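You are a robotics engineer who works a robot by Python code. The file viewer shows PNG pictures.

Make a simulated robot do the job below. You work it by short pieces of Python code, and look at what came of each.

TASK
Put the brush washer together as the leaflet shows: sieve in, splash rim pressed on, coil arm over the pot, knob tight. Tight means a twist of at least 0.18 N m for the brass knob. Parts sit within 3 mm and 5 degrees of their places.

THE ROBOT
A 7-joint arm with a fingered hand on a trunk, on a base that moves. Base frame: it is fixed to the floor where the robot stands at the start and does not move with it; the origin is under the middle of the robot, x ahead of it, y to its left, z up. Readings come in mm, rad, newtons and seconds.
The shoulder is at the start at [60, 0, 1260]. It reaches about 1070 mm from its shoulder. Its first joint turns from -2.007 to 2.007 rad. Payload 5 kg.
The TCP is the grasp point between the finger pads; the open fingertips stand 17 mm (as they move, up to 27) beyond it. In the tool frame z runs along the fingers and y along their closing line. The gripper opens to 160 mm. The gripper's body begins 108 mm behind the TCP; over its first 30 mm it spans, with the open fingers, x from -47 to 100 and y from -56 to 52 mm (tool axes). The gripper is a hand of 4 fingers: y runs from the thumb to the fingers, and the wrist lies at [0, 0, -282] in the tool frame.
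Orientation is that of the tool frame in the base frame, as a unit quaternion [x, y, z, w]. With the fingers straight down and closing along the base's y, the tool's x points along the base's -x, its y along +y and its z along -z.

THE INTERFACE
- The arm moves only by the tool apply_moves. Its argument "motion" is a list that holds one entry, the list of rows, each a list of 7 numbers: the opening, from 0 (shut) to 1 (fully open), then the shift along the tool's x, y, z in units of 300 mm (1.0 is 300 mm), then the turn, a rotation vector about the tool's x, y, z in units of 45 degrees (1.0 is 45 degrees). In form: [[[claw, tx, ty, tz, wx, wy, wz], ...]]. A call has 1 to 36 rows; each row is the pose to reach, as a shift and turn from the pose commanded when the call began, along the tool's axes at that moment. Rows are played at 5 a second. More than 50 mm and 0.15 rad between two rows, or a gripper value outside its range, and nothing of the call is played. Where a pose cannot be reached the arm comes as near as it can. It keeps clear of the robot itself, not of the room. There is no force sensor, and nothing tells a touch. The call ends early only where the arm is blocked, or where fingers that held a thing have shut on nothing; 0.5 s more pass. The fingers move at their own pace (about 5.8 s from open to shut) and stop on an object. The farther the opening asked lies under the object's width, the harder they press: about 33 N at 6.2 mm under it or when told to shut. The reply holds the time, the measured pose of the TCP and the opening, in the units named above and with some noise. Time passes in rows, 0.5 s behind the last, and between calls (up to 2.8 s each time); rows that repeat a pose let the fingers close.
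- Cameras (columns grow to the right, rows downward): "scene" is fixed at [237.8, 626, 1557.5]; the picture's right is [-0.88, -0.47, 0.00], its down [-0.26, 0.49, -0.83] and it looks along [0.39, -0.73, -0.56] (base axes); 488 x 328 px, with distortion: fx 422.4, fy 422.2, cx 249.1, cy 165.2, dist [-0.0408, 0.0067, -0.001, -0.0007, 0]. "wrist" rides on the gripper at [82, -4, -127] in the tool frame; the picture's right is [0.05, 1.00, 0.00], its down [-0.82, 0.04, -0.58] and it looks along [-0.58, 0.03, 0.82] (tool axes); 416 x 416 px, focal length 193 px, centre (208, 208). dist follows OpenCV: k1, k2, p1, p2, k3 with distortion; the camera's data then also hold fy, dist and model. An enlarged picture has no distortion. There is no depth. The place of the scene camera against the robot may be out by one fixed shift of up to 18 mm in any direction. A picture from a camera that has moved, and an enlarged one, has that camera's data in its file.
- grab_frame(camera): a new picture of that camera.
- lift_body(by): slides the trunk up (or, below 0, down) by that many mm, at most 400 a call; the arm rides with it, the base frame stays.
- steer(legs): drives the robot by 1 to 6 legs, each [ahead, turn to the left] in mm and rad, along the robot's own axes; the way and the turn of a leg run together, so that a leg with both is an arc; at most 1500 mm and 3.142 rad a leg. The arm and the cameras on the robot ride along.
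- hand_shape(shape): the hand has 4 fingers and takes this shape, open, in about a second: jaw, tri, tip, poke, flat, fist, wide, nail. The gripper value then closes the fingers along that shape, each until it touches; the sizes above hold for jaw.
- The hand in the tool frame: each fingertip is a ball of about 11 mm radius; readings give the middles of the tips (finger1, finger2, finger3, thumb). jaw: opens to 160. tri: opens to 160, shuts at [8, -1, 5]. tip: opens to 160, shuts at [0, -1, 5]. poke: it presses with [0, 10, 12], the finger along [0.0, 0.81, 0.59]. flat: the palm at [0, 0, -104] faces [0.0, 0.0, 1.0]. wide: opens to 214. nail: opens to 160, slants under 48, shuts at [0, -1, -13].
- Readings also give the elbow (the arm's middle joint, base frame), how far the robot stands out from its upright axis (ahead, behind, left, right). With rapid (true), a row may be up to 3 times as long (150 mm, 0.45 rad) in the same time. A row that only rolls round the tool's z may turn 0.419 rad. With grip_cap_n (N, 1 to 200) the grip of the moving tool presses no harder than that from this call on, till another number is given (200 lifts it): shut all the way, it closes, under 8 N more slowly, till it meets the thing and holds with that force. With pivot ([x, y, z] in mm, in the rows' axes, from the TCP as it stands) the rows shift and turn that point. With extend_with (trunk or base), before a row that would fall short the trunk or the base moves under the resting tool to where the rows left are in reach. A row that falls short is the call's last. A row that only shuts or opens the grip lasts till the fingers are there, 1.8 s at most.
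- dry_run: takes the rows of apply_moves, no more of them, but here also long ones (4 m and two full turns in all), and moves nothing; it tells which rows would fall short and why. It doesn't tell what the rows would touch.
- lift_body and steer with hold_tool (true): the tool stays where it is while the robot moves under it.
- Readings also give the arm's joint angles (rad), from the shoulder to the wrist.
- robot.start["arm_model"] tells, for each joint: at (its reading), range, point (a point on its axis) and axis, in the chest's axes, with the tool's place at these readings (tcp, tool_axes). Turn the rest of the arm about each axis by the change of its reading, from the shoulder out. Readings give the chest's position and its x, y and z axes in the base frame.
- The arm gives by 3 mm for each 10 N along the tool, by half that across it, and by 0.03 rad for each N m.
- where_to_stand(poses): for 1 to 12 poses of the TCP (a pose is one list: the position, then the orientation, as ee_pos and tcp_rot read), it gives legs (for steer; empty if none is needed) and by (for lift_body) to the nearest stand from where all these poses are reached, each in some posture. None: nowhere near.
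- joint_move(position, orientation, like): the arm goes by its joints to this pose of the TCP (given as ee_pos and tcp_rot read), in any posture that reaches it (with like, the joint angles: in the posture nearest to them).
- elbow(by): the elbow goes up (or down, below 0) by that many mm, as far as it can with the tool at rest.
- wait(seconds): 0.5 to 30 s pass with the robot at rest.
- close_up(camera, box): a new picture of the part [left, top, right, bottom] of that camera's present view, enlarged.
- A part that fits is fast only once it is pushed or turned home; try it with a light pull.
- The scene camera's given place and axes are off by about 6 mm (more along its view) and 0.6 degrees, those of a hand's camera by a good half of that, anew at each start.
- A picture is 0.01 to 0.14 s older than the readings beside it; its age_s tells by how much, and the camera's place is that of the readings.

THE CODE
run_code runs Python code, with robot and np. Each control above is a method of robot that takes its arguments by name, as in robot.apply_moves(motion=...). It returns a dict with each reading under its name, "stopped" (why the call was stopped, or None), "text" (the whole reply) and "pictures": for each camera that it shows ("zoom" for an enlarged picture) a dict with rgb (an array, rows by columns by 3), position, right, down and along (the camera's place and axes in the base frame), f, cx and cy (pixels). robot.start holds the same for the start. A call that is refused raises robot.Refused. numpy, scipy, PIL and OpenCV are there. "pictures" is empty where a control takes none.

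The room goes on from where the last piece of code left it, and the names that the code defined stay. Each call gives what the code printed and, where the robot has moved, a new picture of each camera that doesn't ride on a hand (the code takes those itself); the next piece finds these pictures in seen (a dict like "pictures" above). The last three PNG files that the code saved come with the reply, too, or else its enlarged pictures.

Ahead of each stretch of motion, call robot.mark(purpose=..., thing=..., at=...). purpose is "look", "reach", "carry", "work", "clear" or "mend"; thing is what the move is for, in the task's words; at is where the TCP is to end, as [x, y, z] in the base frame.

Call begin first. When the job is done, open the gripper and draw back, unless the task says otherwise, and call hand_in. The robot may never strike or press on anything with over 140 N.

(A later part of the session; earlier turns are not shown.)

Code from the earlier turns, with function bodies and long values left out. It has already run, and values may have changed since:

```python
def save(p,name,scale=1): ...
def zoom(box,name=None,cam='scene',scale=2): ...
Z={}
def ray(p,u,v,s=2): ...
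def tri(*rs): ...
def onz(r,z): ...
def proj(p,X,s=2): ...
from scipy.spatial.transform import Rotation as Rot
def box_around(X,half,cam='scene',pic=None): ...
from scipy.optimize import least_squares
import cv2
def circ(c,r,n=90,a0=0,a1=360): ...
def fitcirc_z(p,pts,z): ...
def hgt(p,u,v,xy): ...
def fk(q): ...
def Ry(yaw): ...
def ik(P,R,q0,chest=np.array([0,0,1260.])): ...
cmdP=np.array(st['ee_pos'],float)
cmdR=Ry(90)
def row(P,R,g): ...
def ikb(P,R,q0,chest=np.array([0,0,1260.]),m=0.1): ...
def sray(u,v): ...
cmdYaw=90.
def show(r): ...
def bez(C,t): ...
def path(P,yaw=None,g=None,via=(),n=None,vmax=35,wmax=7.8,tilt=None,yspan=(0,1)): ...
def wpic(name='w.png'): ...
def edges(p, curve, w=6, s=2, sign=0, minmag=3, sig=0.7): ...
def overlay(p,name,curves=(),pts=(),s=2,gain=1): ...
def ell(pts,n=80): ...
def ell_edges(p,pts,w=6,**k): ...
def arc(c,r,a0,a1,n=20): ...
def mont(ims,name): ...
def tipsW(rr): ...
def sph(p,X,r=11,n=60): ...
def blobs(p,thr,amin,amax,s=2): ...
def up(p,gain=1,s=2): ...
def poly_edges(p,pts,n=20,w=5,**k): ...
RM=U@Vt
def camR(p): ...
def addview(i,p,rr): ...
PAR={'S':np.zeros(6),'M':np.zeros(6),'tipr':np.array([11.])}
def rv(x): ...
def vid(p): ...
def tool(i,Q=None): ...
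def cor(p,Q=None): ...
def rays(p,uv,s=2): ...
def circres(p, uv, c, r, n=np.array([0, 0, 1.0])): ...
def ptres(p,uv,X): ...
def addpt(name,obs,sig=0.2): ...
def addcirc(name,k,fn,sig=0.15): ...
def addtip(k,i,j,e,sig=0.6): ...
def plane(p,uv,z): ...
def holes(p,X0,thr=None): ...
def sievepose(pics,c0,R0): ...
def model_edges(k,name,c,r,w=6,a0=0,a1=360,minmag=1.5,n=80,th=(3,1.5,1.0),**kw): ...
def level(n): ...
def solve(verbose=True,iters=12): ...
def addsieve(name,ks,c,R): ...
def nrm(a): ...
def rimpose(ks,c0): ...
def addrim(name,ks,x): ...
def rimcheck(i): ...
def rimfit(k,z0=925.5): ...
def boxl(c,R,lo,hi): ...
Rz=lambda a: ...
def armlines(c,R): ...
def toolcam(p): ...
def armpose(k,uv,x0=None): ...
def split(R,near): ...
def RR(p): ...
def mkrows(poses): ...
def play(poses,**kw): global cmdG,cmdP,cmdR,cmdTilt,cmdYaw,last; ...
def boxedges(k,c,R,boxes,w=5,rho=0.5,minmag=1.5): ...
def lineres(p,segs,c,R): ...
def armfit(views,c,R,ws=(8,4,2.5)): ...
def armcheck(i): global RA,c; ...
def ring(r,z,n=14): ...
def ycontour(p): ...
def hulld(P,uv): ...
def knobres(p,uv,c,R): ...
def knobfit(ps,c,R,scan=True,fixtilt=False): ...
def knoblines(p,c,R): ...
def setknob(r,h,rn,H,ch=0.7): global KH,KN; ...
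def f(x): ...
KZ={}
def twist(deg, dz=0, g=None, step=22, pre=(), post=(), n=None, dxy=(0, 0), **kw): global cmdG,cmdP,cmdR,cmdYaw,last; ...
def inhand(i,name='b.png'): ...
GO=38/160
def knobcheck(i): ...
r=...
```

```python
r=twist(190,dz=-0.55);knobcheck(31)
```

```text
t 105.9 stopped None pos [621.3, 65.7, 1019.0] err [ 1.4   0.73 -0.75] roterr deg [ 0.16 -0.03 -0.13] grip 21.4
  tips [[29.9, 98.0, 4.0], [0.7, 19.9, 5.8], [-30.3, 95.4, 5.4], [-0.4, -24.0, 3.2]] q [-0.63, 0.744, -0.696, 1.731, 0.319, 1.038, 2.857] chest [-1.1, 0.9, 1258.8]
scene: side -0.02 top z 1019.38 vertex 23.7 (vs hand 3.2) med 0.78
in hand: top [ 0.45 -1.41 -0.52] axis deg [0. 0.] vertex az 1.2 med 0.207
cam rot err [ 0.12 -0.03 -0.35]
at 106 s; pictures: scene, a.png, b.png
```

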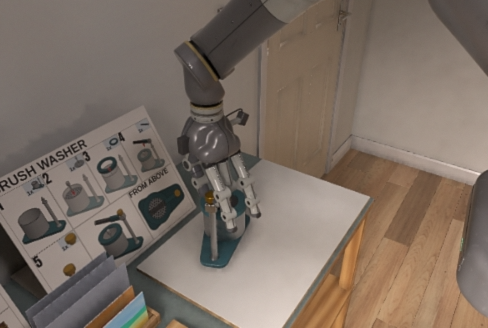

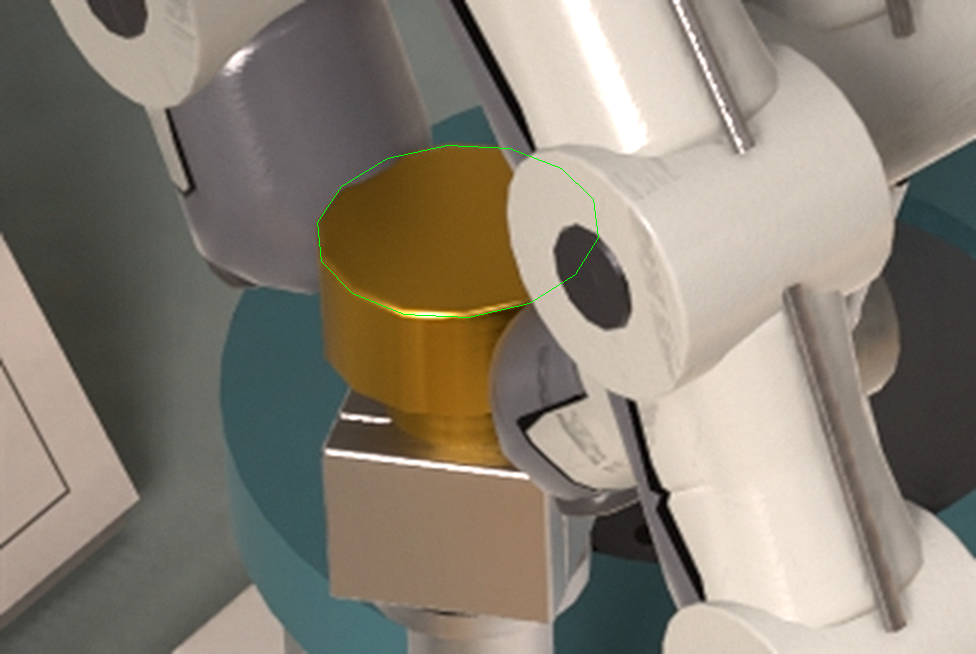

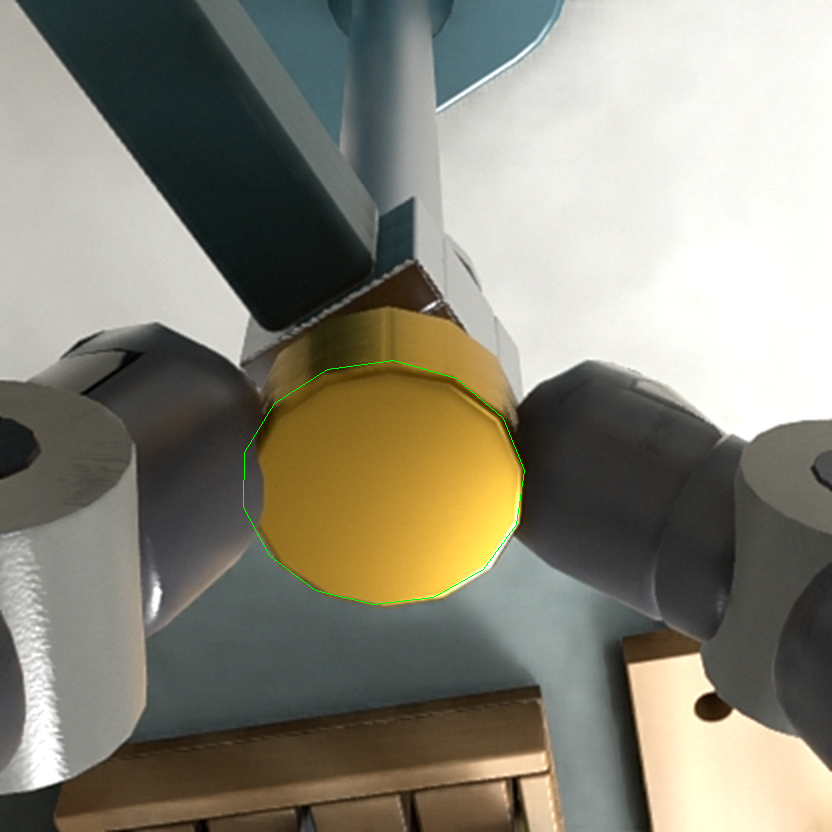

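```python
r=twist(-257.1,dz=1020.0-cmdP[2],g=GO,pre=[GO])
a,b=inhand(32);Z['w32']=wpic(None)
if not r['stopped']:
    r=twist(130,dz=-0.45,g=0.0,pre=[0.0],step=16);knobcheck(33);Z['w33']=wpic('c.png')
```

```text
t 110.1 stopped None pos [623.0, 66.1, 1020.6] err [0.8 0.6 0.6] roterr deg [ 0.05 -0.25  0.26] grip 37.8
  tips [[30.1, 123.8, -15.1], [-0.6, 28.7, 6.1], [-29.3, 122.1, -13.8], [-0.5, -32.7, 3.7]] q [0.12, 0.649, 0.309, 1.723, -0.504, 0.941, -0.977] chest [-1.1, 0.3, 1259.4]
top [ 0.36 -2.3   0.78] axis deg [ 0. -0.] vertex az 23.6 med 0.044
t 113.6 stopped None pos [622.1, 64.0, 1018.5] err [ 0.54  1.17 -1.05] roterr deg [-0.02  0.11 -0.11] grip 21.1
  tips [[29.6, 95.1, 5.6], [0.3, 20.1, 5.8], [-29.7, 102.2, 2.2], [0.5, -23.9, 4.2]] q [-0.269, 0.637, -0.204, 1.726, -0.077, 0.932, 0.979] chest [-1.3, 0.4, 1259.4]
scene: side -0.54 top z 1019.11 vertex 20.7 (vs hand 1.7) med 0.16
in hand: top [ 1.31 -1.35 -0.88] axis deg [ 0. -0.] vertex az 22.1 med 0.271
cam rot err [-0.03  0.17 -0.16]
at 114 s; pictures: scene, a.png, b.png, c.png
```

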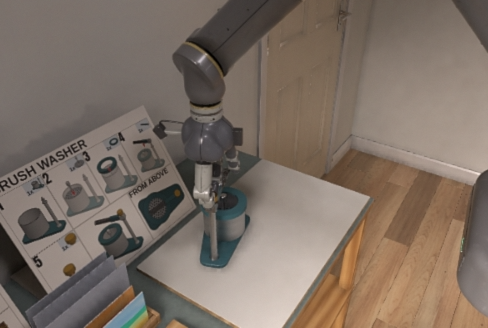

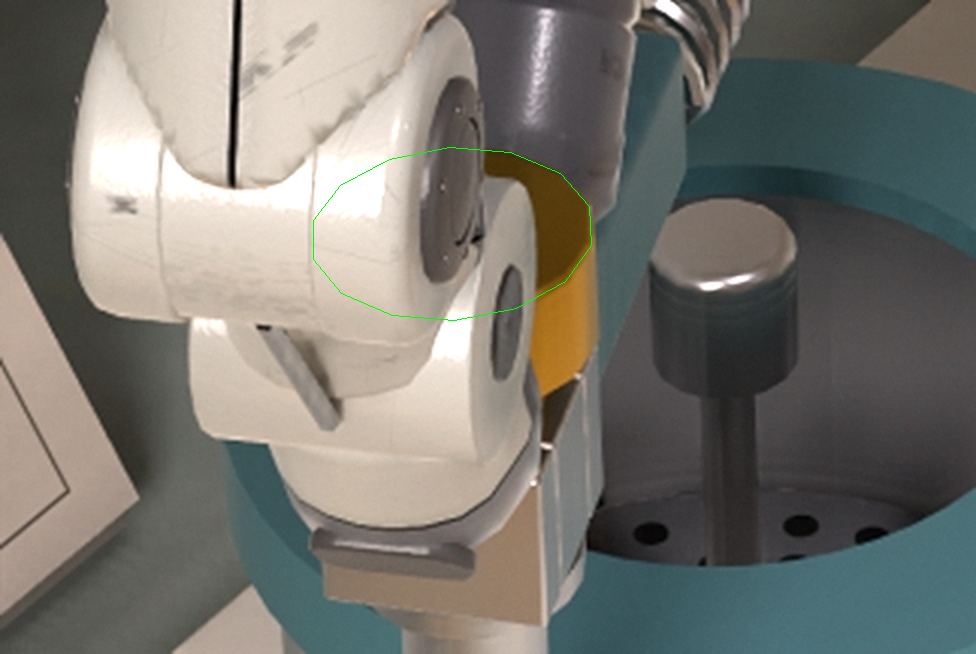

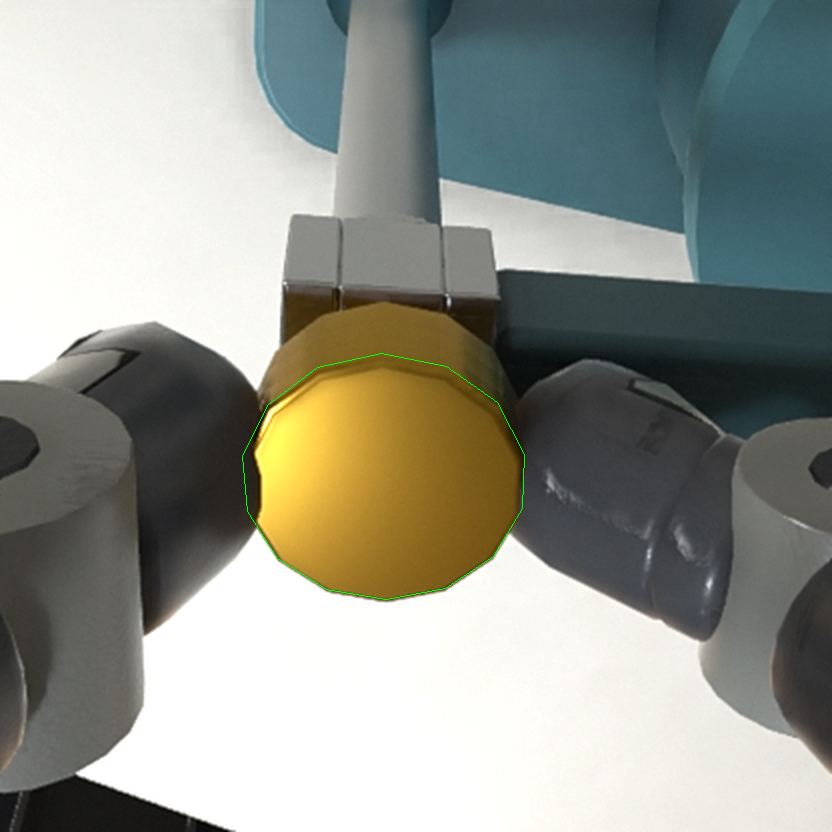

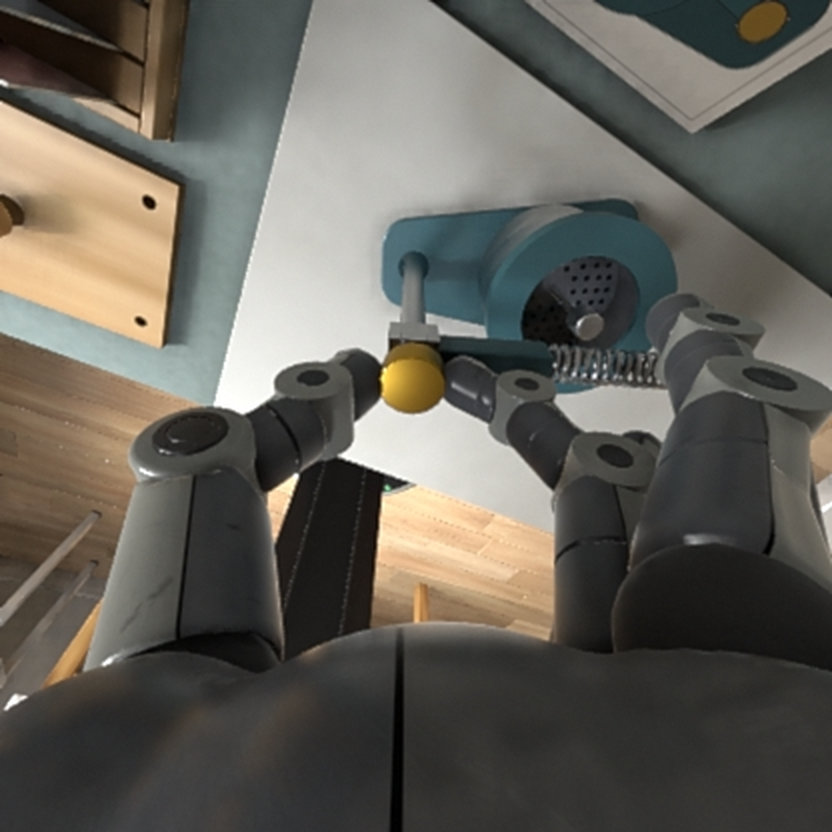

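```python
def slip(i,z=0.0):
    v='v%d'%i;p=toolcam(Z[v]);F=np.diag([1,-1,-1.])
    e=edges(Z[v],proj(p,circ([0.2,-1.5,z],13.1,90,115,245)),14,minmag=4)
    best=None
    for a in (-10,-5,0,5,10):
        f=lambda x:hulld(proj(p,np.r_[x[:2],z]+ring(x[3],-.2)@(F@Rz(x[2])).T),e)
        q=least_squares(f,[0.2,-1.5,a,13.25],loss='cauchy',f_scale=1.)
        if best is None or q.cost<best.cost: best=q
    x=best.x;ang=(x[2]+12.857)%25.714-12.857
    print(v,'centre',x[:2],'knob lag (ccw) deg %.2f'%ang,'r %.2f'%x[3],'res px %.2f'%np.median(np.abs(best.fun)));return ang
for i in (22,23,24,25,26,27,28,29,30,31,32,33): slip(i)
def baseshift():
    z=zoom([192,228,254,270]);A=np.asarray(Z['base']['rgb'],np.float32).mean(2);B=np.asarray(z['rgb'],np.float32).mean(2);out=[]
    for X in ([PAR['post'][0]-6,PAR['post'][1]+19,837],):
        u,v=proj(cor(z),X,1).astype(int);sl=(slice(max(v-25,0),v+30),slice(max(u-85,0),u+95))
        M=np.eye(2,3,dtype=np.float32);cv2.findTransformECC(A[sl],B[sl],M,cv2.MOTION_TRANSLATION);out.append(M[:,2]/(z['f']/965))
    print('base foot shift mm (right,down)',out);return z
z=baseshift();mont([up(Z['base']),up(z)],'a.png')
```

```text
v22 centre [-0.24 -1.58] knob lag (ccw) deg -0.75 r 13.33 res px 0.24
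v23 centre [-0.08 -1.69] knob lag (ccw) deg -0.48 r 13.45 res px 0.21
v24 centre [ 0.05 -1.78] knob lag (ccw) deg -0.52 r 13.45 res px 0.27
v25 centre [-0.47 -1.57] knob lag (ccw) deg -0.38 r 13.48 res px 0.27
v26 centre [-0.75 -1.25] knob lag (ccw) deg -0.07 r 13.34 res px 0.26
v27 centre [-0.25 -1.17] knob lag (ccw) deg -1.95 r 13.29 res px 0.63
v28 centre [-0.19 -1.18] knob lag (ccw) deg -0.61 r 13.32 res px 0.64
v29 centre [-0.3  -1.59] knob lag (ccw) deg 0.90 r 13.31 res px 0.63
v30 centre [ 0.02 -1.12] knob lag (ccw) deg 1.93 r 13.59 res px 0.44
v31 centre [ 0.03 -1.09] knob lag (ccw) deg 1.69 r 13.36 res px 0.63
v32 centre [ 0.85 -2.34] knob lag (ccw) deg 2.19 r 13.31 res px 0.24
v33 centre [ 0.44 -1.36] knob lag (ccw) deg 3.86 r 13.30 res px 0.10
base foot shift mm (right,down) [array([-0.4 , -0.12], dtype=float32)]
at 114 s; pictures: a.png
```

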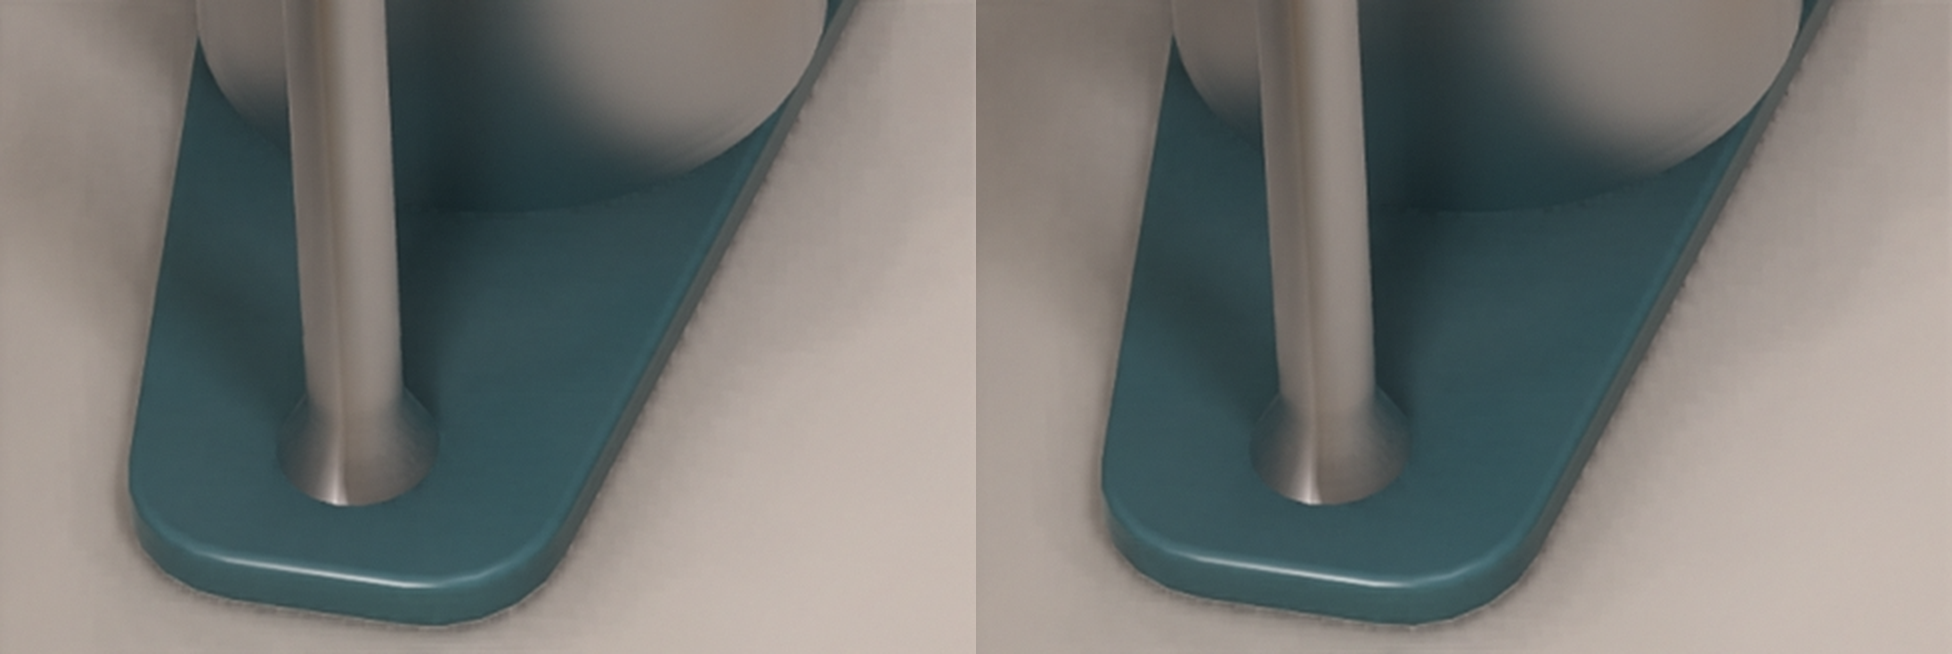

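```python
def standpose(i):
    z=zoom([185,180,265,270]);Z['st%d'%i]=z;p=cor(z)
    # silhouette of pot wall and of post give the sideways shifts
    out=[]
    for cxy,r,zs in ((PAR['pot'][:2],50,np.linspace(852,895,20)),(PAR['post'][:2],7,np.linspace(855,885,20))):
        d=cxy-p['position'][:2];L=np.linalg.norm(d);d=d/L;sdir=np.array([d[1],-d[0]]);o=[]
        for sg in (1,-1):
            e=edges(z,proj(p,np.c_[np.tile(cxy+sg*r*sdir,(20,1)),zs]),9,minmag=2)
            if len(e)<4: continue
            dd=rays(p,e)[:,:2];dd/=np.linalg.norm(dd,axis=1)[:,None];o.append(np.median(dd@sdir*L)-sg*r)
        out.append(np.round(o,2))
    print('stand: pot side',out[0],'post side',out[1])
standpose(33)
r=twist(22,dz=-0.05,n=4);a,b=inhand(34);slip(34);standpose(34);Z['w34']=wpic(None)
print('cam rot err',np.degrees(Rot.from_matrix(camR(Z['v34'])@RM.T@cmdR.T).as_rotvec()));save(Z['st34'],'a.png',2)
```

```text
stand: pot side [0.07 0.02] post side [-0.58 -0.54]
t 114.8 stopped None pos [621.8, 64.1, 1018.4] err [ 0.82  1.27 -1.1 ] roterr deg [ 0.11 -0.   -0.21] grip 21.1
  tips [[29.6, 95.1, 5.6], [0.3, 20.1, 5.8], [-29.7, 102.2, 2.2], [0.5, -23.9, 4.2]] q [-0.34, 0.648, -0.3, 1.726, 0.003, 0.941, 1.299] chest [-1.3, 0.6, 1259.4]
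top [ 2.93 -1.54 -3.17] axis deg [ 0. -0.] vertex az 19.5 med 0.39
v34 centre [ 0.34 -1.36] knob lag (ccw) deg 3.94 r 13.28 res px 0.14
stand: pot side [0.07 0.02] post side [-0.65 -0.61]
cam rot err [ 0.08  0.12 -0.14]
at 115 s; pictures: scene, b.png, a.png
```

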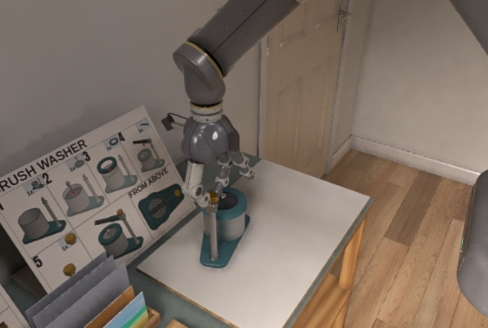

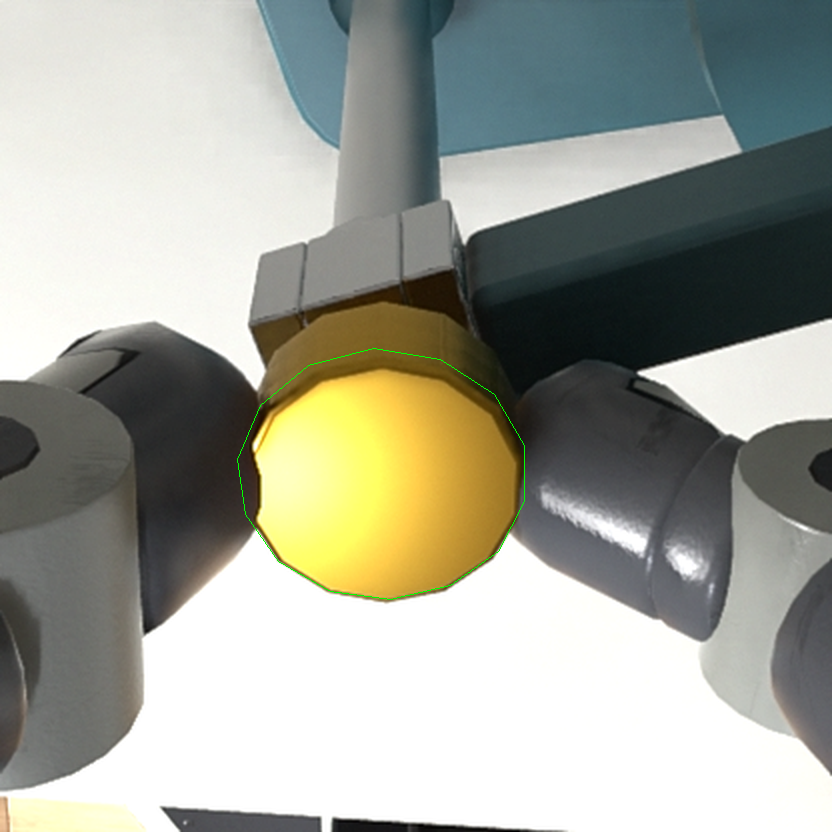

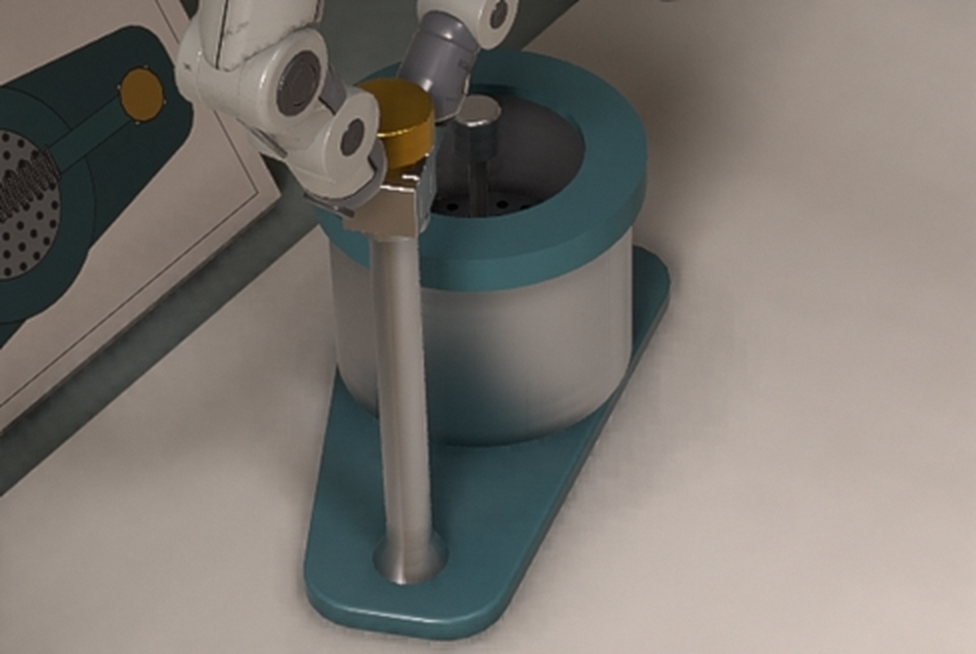

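```python
def tcheck(i):
    Z['v%d'%i]=zoom([160,135,260,235],None,'wrist');slip(i);standpose(i);Z['w%d'%i]=wpic(None)
    print('cam rot err',np.degrees(Rot.from_matrix(camR(Z['v%d'%i])@RM.T@cmdR.T).as_rotvec()))
    Z['s%d'%i]=zoom([190,184,235,214]);up(Z['s%d'%i],1.4).save('a.png');up(Z['v%d'%i],1.2).save('b.png')
r=twist(35,dz=-0.1,n=5);tcheck(35)
```

```text
t 116.1 stopped None pos [621.2, 64.8, 1019.3] err [ 1.02  1.54 -0.1 ] roterr deg [ 0.11 -0.04 -0.17] grip 21.1
  tips [[29.6, 95.1, 5.6], [0.3, 20.1, 5.8], [-29.7, 102.2, 2.2], [0.5, -23.9, 4.2]] q [-0.459, 0.672, -0.457, 1.731, 0.129, 0.963, 1.803] chest [-1.1, 0.8, 1259.4]
v35 centre [ 0.41 -1.34] knob lag (ccw) deg 4.44 r 13.30 res px 0.18
stand: pot side [0.07 0.06] post side [-0.58 -0.53]
cam rot err [-0.05 -0.09 -0.05]
at 116 s; pictures: scene, a.png, b.png
```

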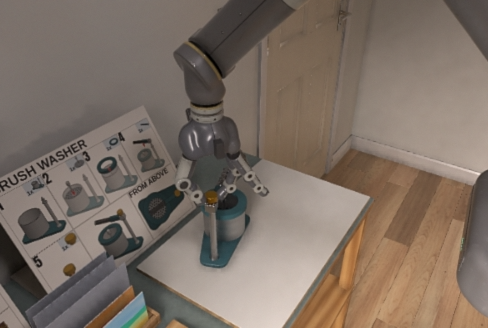

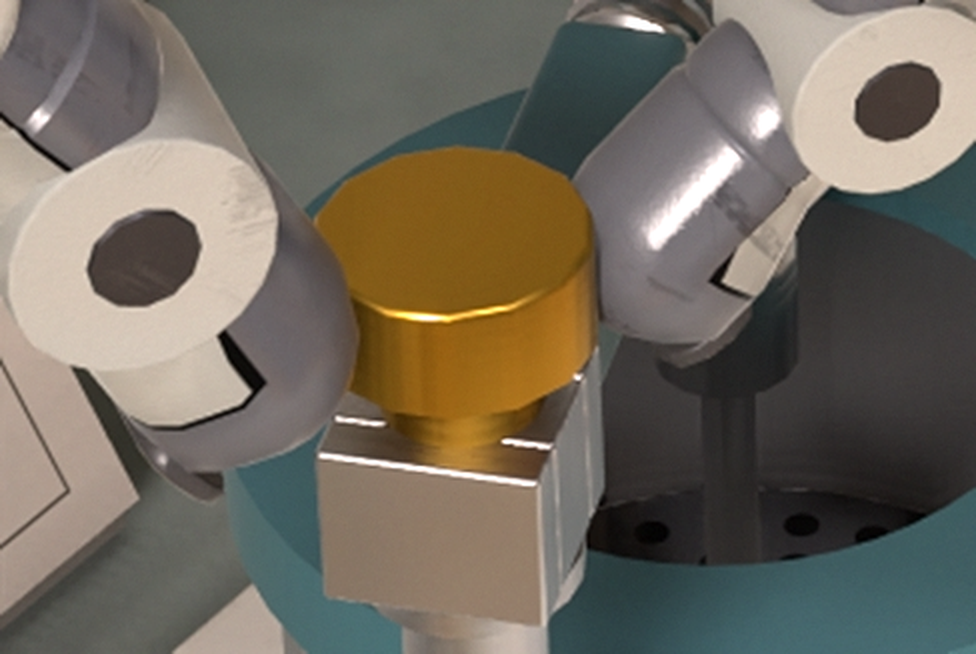

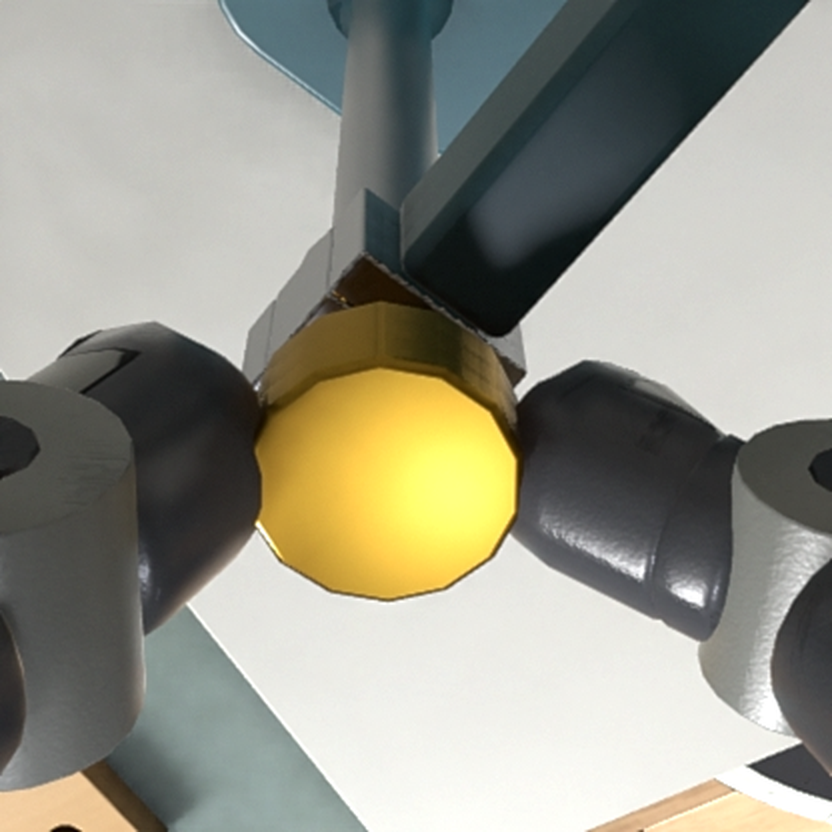

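```python
r=twist(22,dz=-0.1,n=4);tcheck(36)
```

```text
t 117.3 stopped None pos [621.2, 65.0, 1019.2] err [ 1.34  1.26 -0.1 ] roterr deg [ 0.02  0.26 -0.  ] grip 21.1
  tips [[29.6, 95.1, 5.6], [0.3, 20.1, 5.8], [-29.7, 102.2, 2.2], [0.5, -23.9, 4.2]] q [-0.532, 0.702, -0.559, 1.728, 0.204, 0.997, 2.114] chest [-1.0, 0.7, 1259.4]
v36 centre [ 0.32 -1.35] knob lag (ccw) deg 7.34 r 13.19 res px 0.25
stand: pot side [0.15 0.23] post side [-0.5  -0.46]
cam rot err [-0.09  0.24  0.  ]
at 117 s; pictures: scene, a.png, b.png
```

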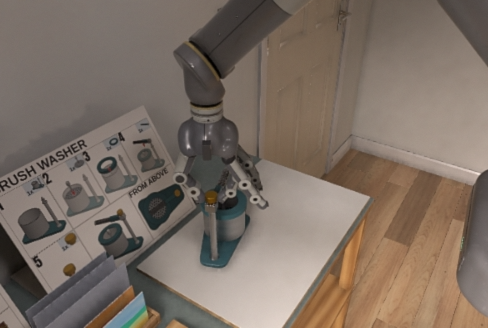

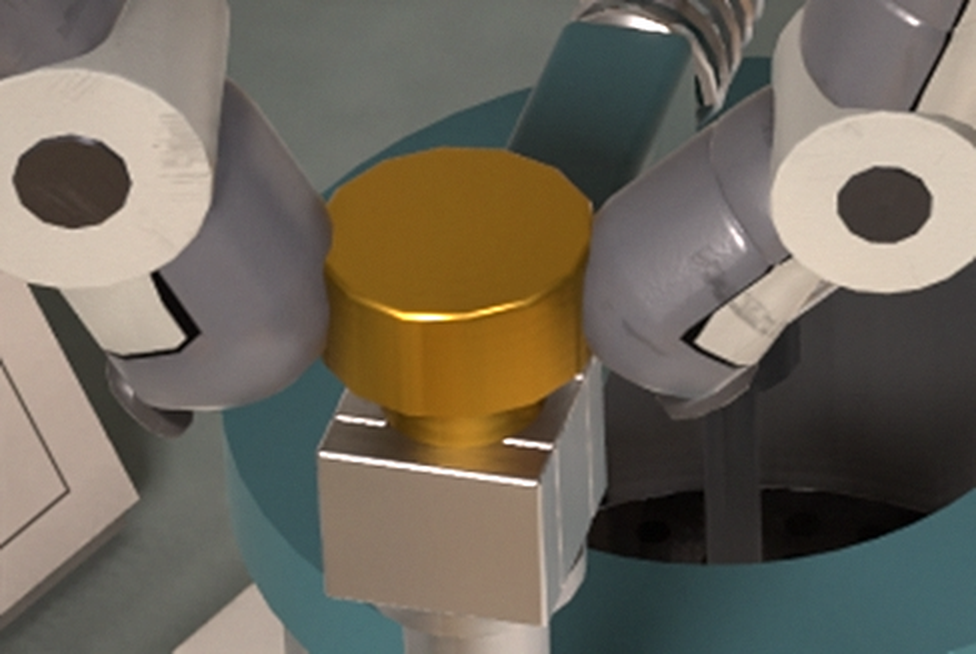

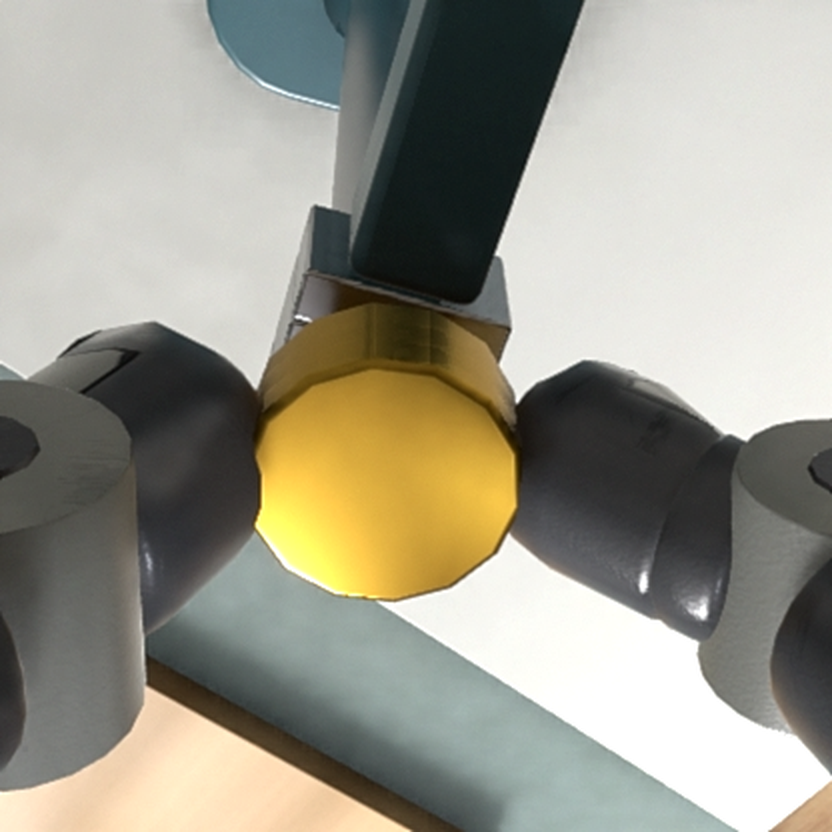

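```python
r=twist(20,dz=-0.3,n=5,grip_cap_n=18);tcheck(37)
```

```text
t 118.5 stopped None pos [619.6, 65.6, 1018.5] err [-0.15  1.35 -0.5 ] roterr deg [-0.09  0.07  0.55] grip 21.1
  tips [[29.6, 95.1, 5.6], [0.3, 20.1, 5.8], [-29.7, 102.2, 2.2], [0.5, -23.9, 4.2]] q [-0.586, 0.719, -0.63, 1.731, 0.262, 1.014, 2.409] chest [-0.9, 0.8, 1258.4]
v37 centre [-0.13 -1.44] knob lag (ccw) deg 10.82 r 12.48 res px 0.33
stand: pot side [0.23 0.27] post side [-0.46 -0.38]
cam rot err [-0.09  0.05  0.53]
at 119 s; pictures: scene, a.png, b.png
```

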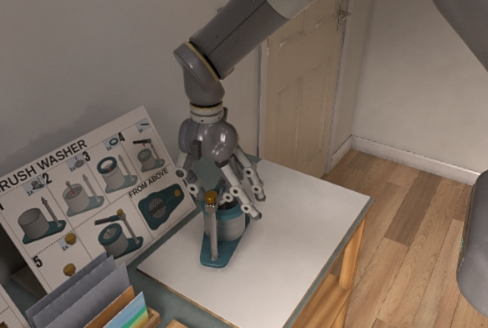

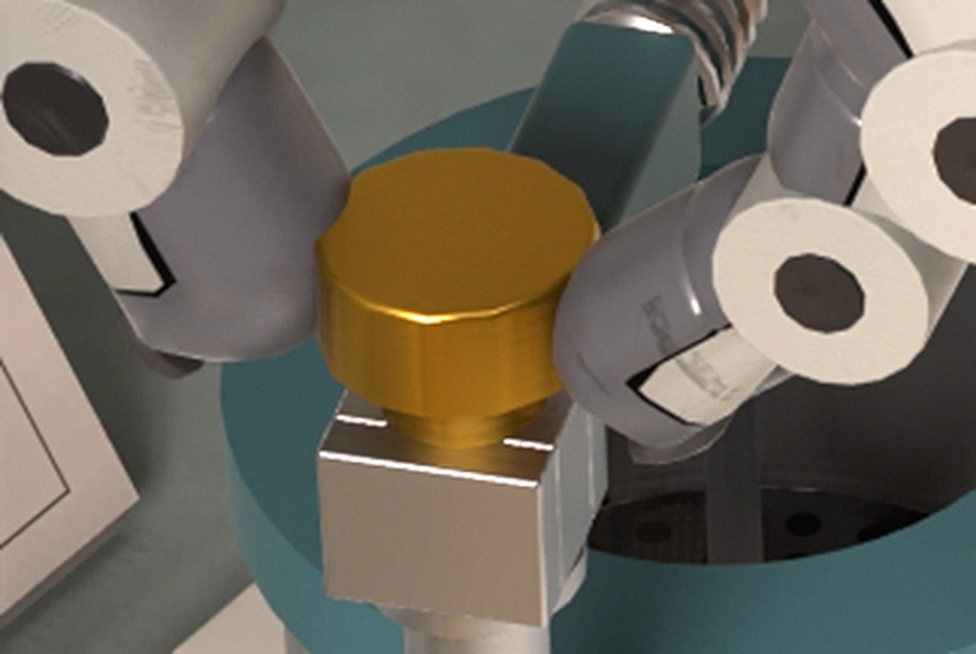

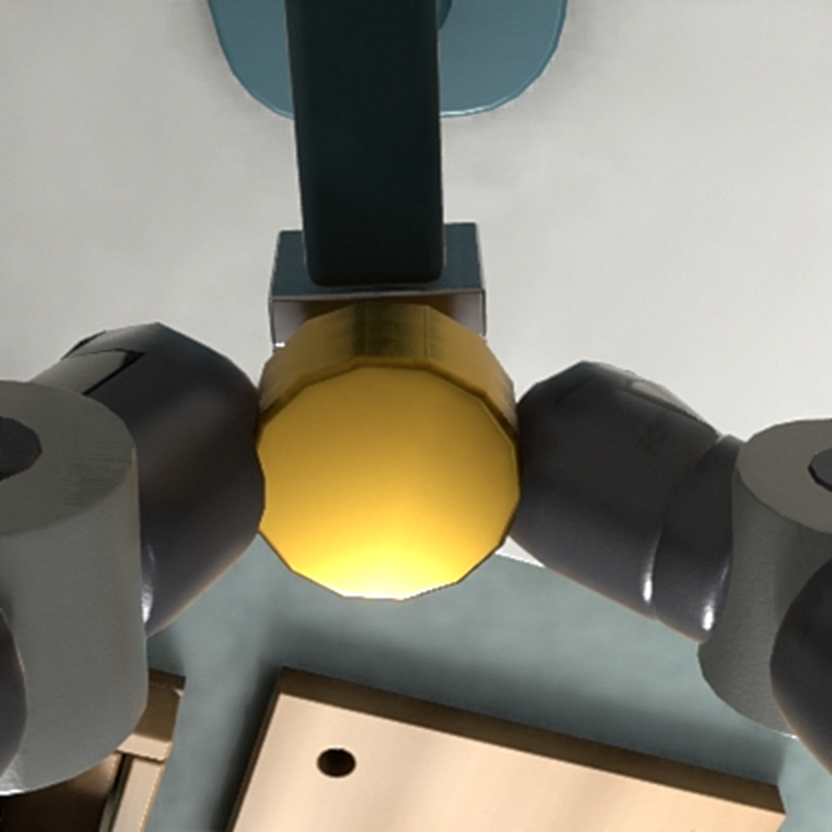

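```python
r=twist(12,dz=-0.1,n=4);tcheck(38)
def scenevertex(i):
    p=cor(Z['s%d'%i]);c0=np.r_[PAR['post'][:2]+[0.4,0.3],1018.85]
    e=edges(Z['s%d'%i],proj(p,circ(c0,13.1,70,255,350)),7,minmag=3);best=None
    for a in np.arange(0,25,5.1):
        f=lambda x:hulld(proj(p,c0+[x[0],x[1],0]+ring(13.25,-.1)@Rz(x[2]).T),e)
        q=least_squares(f,[0,0,a],loss='cauchy',f_scale=.7)
        if best is None or q.cost<best.cost: best=q
    return round(best.x[2]%25.714,1),best.x[:2]
print([scenevertex(i) for i in (35,36,37,38)])
```

```text
t 119.7 stopped None pos [621.1, 67.8, 1019.2] err [1.33 3.23 0.3 ] roterr deg [ 0.24 -0.09  0.38] grip 21.1
  tips [[29.6, 95.1, 5.6], [-0.7, 18.8, 6.2], [-29.7, 102.2, 2.2], [0.5, -23.9, 4.2]] q [-0.623, 0.738, -0.682, 1.73, 0.309, 1.037, 2.576] chest [0.9, 1.9, 1258.7]
v38 centre [-2.23 -1.74] knob lag (ccw) deg 6.99 r 12.69 res px 0.65
stand: pot side [0.27 0.51] post side [-0.08 -0.15]
cam rot err [0.23 0.08 0.34]
[(np.float64(18.2), array([ 0.34, -0.48])), (np.float64(25.0), array([ 0.24, -0.59])), (np.float64(8.6), array([ 0.13, -0.54])), (np.float64(8.4), array([ 0.08, -0.91]))]
at 120 s; pictures: scene, a.png, b.png
```

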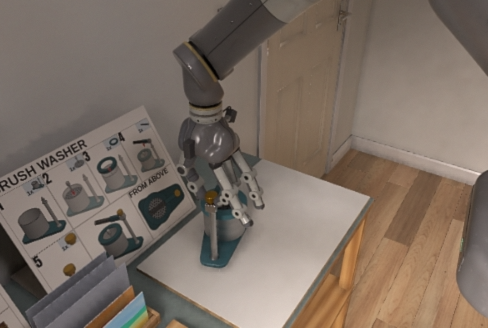

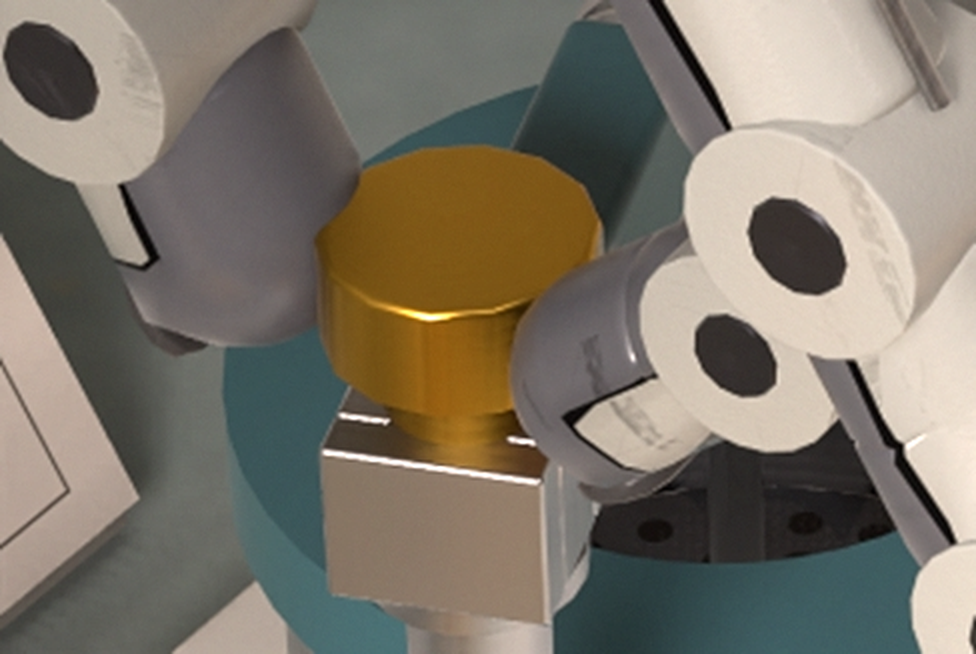

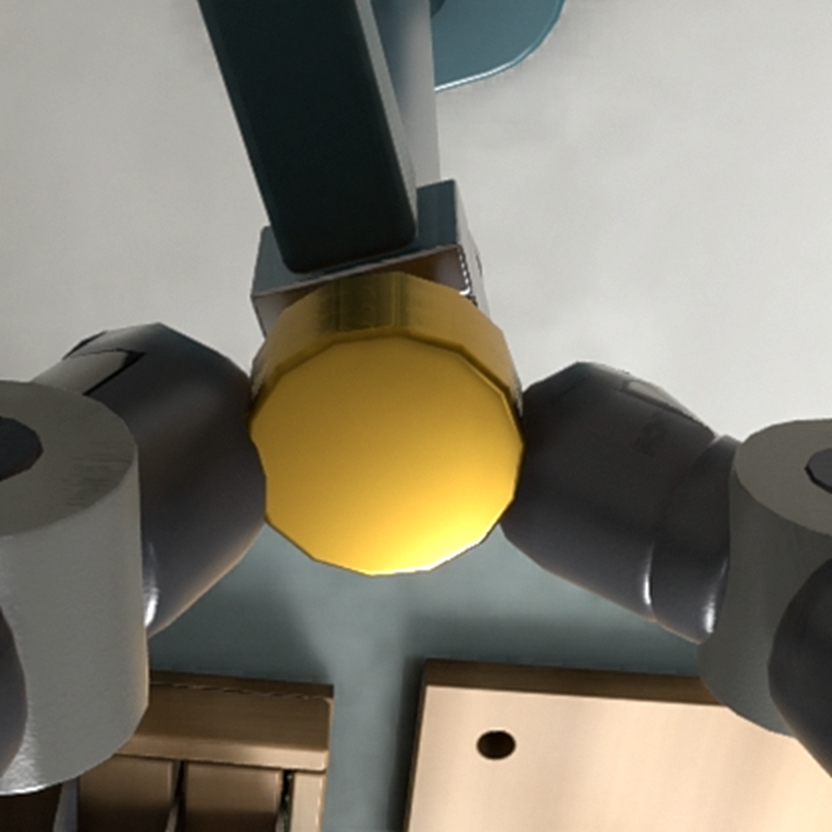

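```python
BX=[[x,y,x+104,y+104] for x in (0,104,208,312) for y in (0,104,208)]
pre=[zoom(b,None,'wrist') for b in BX];q_pre=last['joint angles']
r=play([(cmdP,cmdYaw,GO,np.zeros(3))])
post=[zoom(b,None,'wrist') for b in BX]
tcheck(39);print(scenevertex(39))
def relpose(pre,post):
    X=[];UV=[];K=[]
    for i,(a,b) in enumerate(zip(pre,post)):
        ga=cv2.cvtColor(np.asarray(a['rgb'],np.uint8),cv2.COLOR_RGB2GRAY);gb=cv2.cvtColor(np.asarray(b['rgb'],np.uint8),cv2.COLOR_RGB2GRAY)
        gb=np.clip(gb*(ga.mean()/gb.mean()),0,255).astype(np.uint8)
        pts=cv2.goodFeaturesToTrack(ga,25,0.1,15,blockSize=9)
        if pts is None: continue
        ev=cv2.cornerMinEigenVal(ga,9);n,s_,_=cv2.calcOpticalFlowPyrLK(ga,gb,pts,None,winSize=(21,21),maxLevel=2)
        for p0,p1,ok in zip(pts[:,0],n[:,0],s_[:,0]):
            U_,V_=BX[i][0]+p0[0]/4,BX[i][1]+p0[1]/4
            hand=(V_>160 and 50<U_<142) or (V_>140 and U_>272) or (150<V_<250 and 120<U_<300) or V_>306
            stand=(130<U_<290 and V_<210)
            if ok and not hand and not stand and ev[int(p0[1]),int(p0[0])]>3e-4:
                X.append(onz(ray(a,*(p0+.5),1),850));UV.append((p1+.5)*2);K.append(i)
    X=np.array(X);UV=np.array(UV);K=np.array(K)
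    def f(x):
        o=[]
        for i in set(K):
            q=dict(pre[i]);Rr=rv(x[3:]);q['position']=cmdP+x[:3]+Rr@(q['position']-cmdP)
            for k in ('right','down','along'): q[k]=Rr@q[k]
            o.append((proj(q,X[K==i])-UV[K==i]).ravel())
        return np.concatenate(o)
    s=least_squares(f,np.zeros(6),loss='soft_l1',f_scale=.5);print(len(X),'points; hand shift',s.x[:3],'turn deg',s.x[3:],'res',np.median(np.abs(s.fun)).round(2))
relpose(pre,post);save(Z['w39'],'c.png',2)
```

```text
t 121.2 stopped None pos [620.0, 65.8, 1019.6] err [0.23 1.23 0.7 ] roterr deg [ 0.16 -0.   -0.11] grip 37.8
  tips [[29.4, 122.4, -11.7], [-0.2, 29.3, 5.9], [-30.2, 124.0, -13.8], [0.1, -31.6, 4.1]] q [-0.623, 0.74, -0.686, 1.733, 0.311, 1.035, 2.58] chest [0.2, -0.3, 1259.4]
v39 centre [-0.57 -1.94] knob lag (ccw) deg -1.39 r 12.61 res px 0.29
stand: pot side [0.4  0.43] post side [-0.15 -0.23]
cam rot err [ 0.2   0.13 -0.18]
(np.float64(9.6), array([ 0.24, -0.86]))
86 points; hand shift [-1.07 -0.96 -0.46] turn deg [-0.19 -0.16 -0.57] res 2.5
at 121 s; pictures: scene, a.png, b.png, c.png
```

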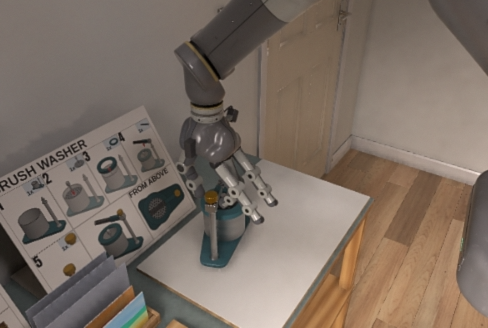

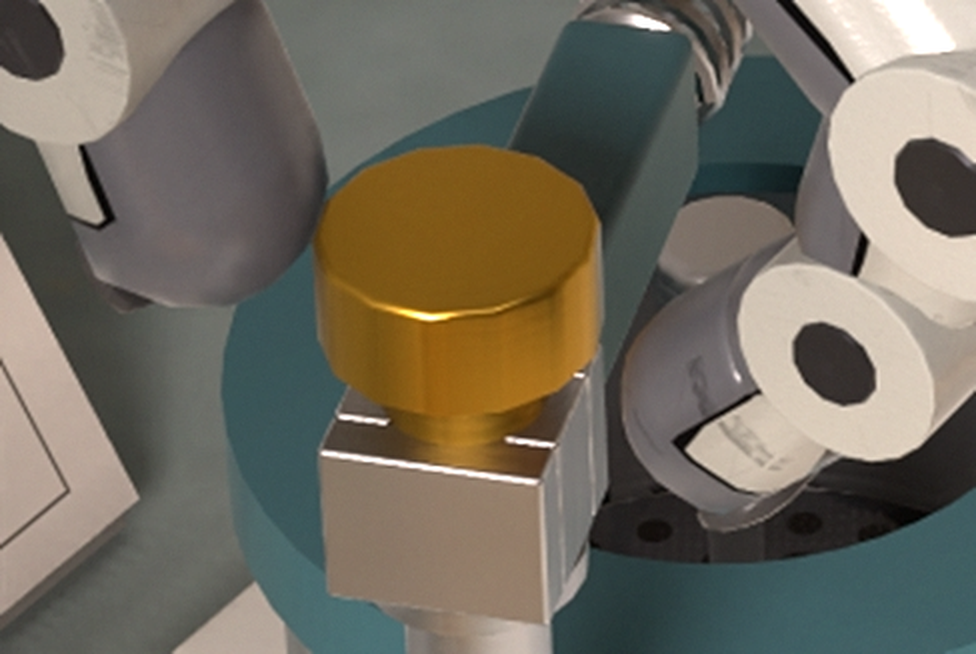

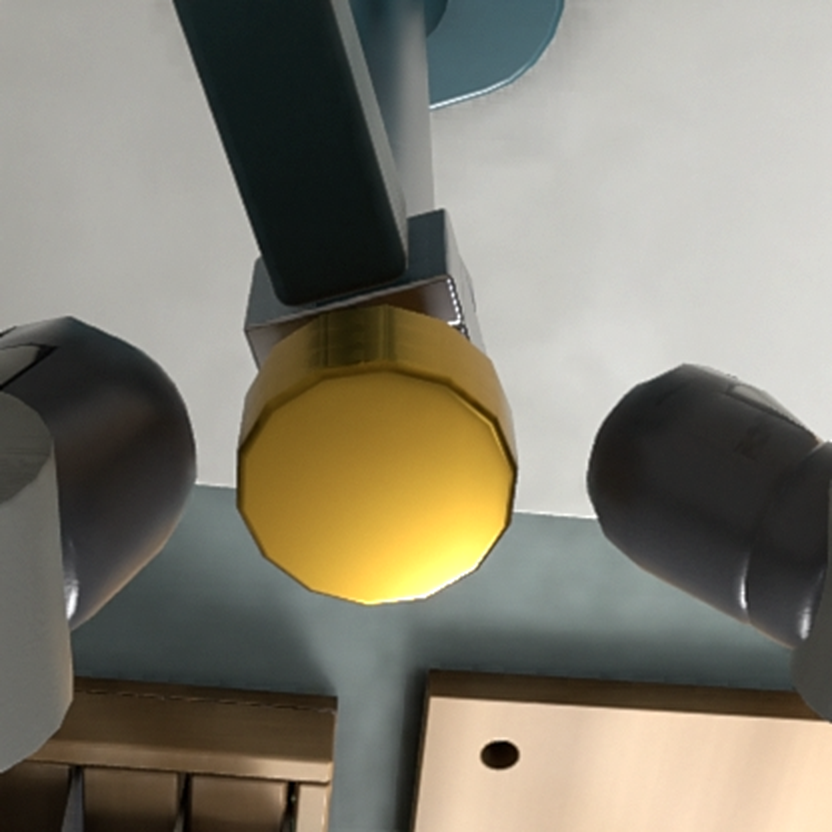

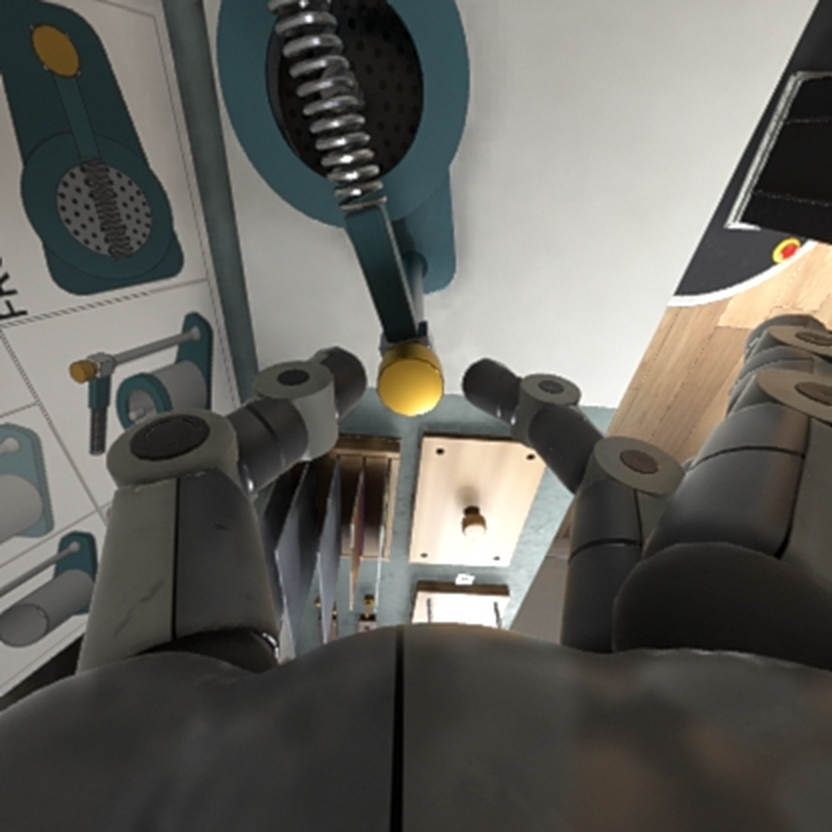

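```python
d=cmdR@np.array([0,-0.5,0])
r=play([(cmdP+d,cmdYaw,30/160,np.zeros(3)),(cmdP+d,cmdYaw,0.0,np.zeros(3))],grip_cap_n=27)
r=twist(13,dz=-0.2,n=4);tcheck(40);print(scenevertex(40))
```

```text
t 122.7 stopped None pos [621.0, 64.6, 1018.6] err [ 0.73  0.05 -0.3 ] roterr deg [ 0.16  0.16 -0.11] grip 26.2
  tips [[29.8, 107.1, -2.0], [0.8, 19.1, 4.2], [-30.3, 107.6, -1.3], [0.0, -23.2, 3.4]] q [-0.621, 0.742, -0.684, 1.73, 0.311, 1.037, 2.58] chest [0.3, -0.3, 1259.4]
t 123.9 stopped None pos [621.4, 65.0, 1018.7] err [1.04 0.12 0.  ] roterr deg [-0.23  0.11  0.46] grip 26.1
  tips [[30.7, 95.0, 4.0], [-0.5, 19.9, 4.6], [-30.3, 98.6, 3.3], [-0.5, -22.4, 3.0]] q [-0.665, 0.768, -0.745, 1.726, 0.351, 1.063, 2.759] chest [0.2, -0.2, 1259.4]
v40 centre [ 0.01 -1.12] knob lag (ccw) deg 4.27 r 13.45 res px 0.61
stand: pot side [0.4  0.43] post side [-0.23 -0.23]
cam rot err [-0.23  0.22  0.5 ]
(np.float64(3.4), array([ 0.02, -0.74]))
at 124 s; pictures: scene, a.png, b.png
```

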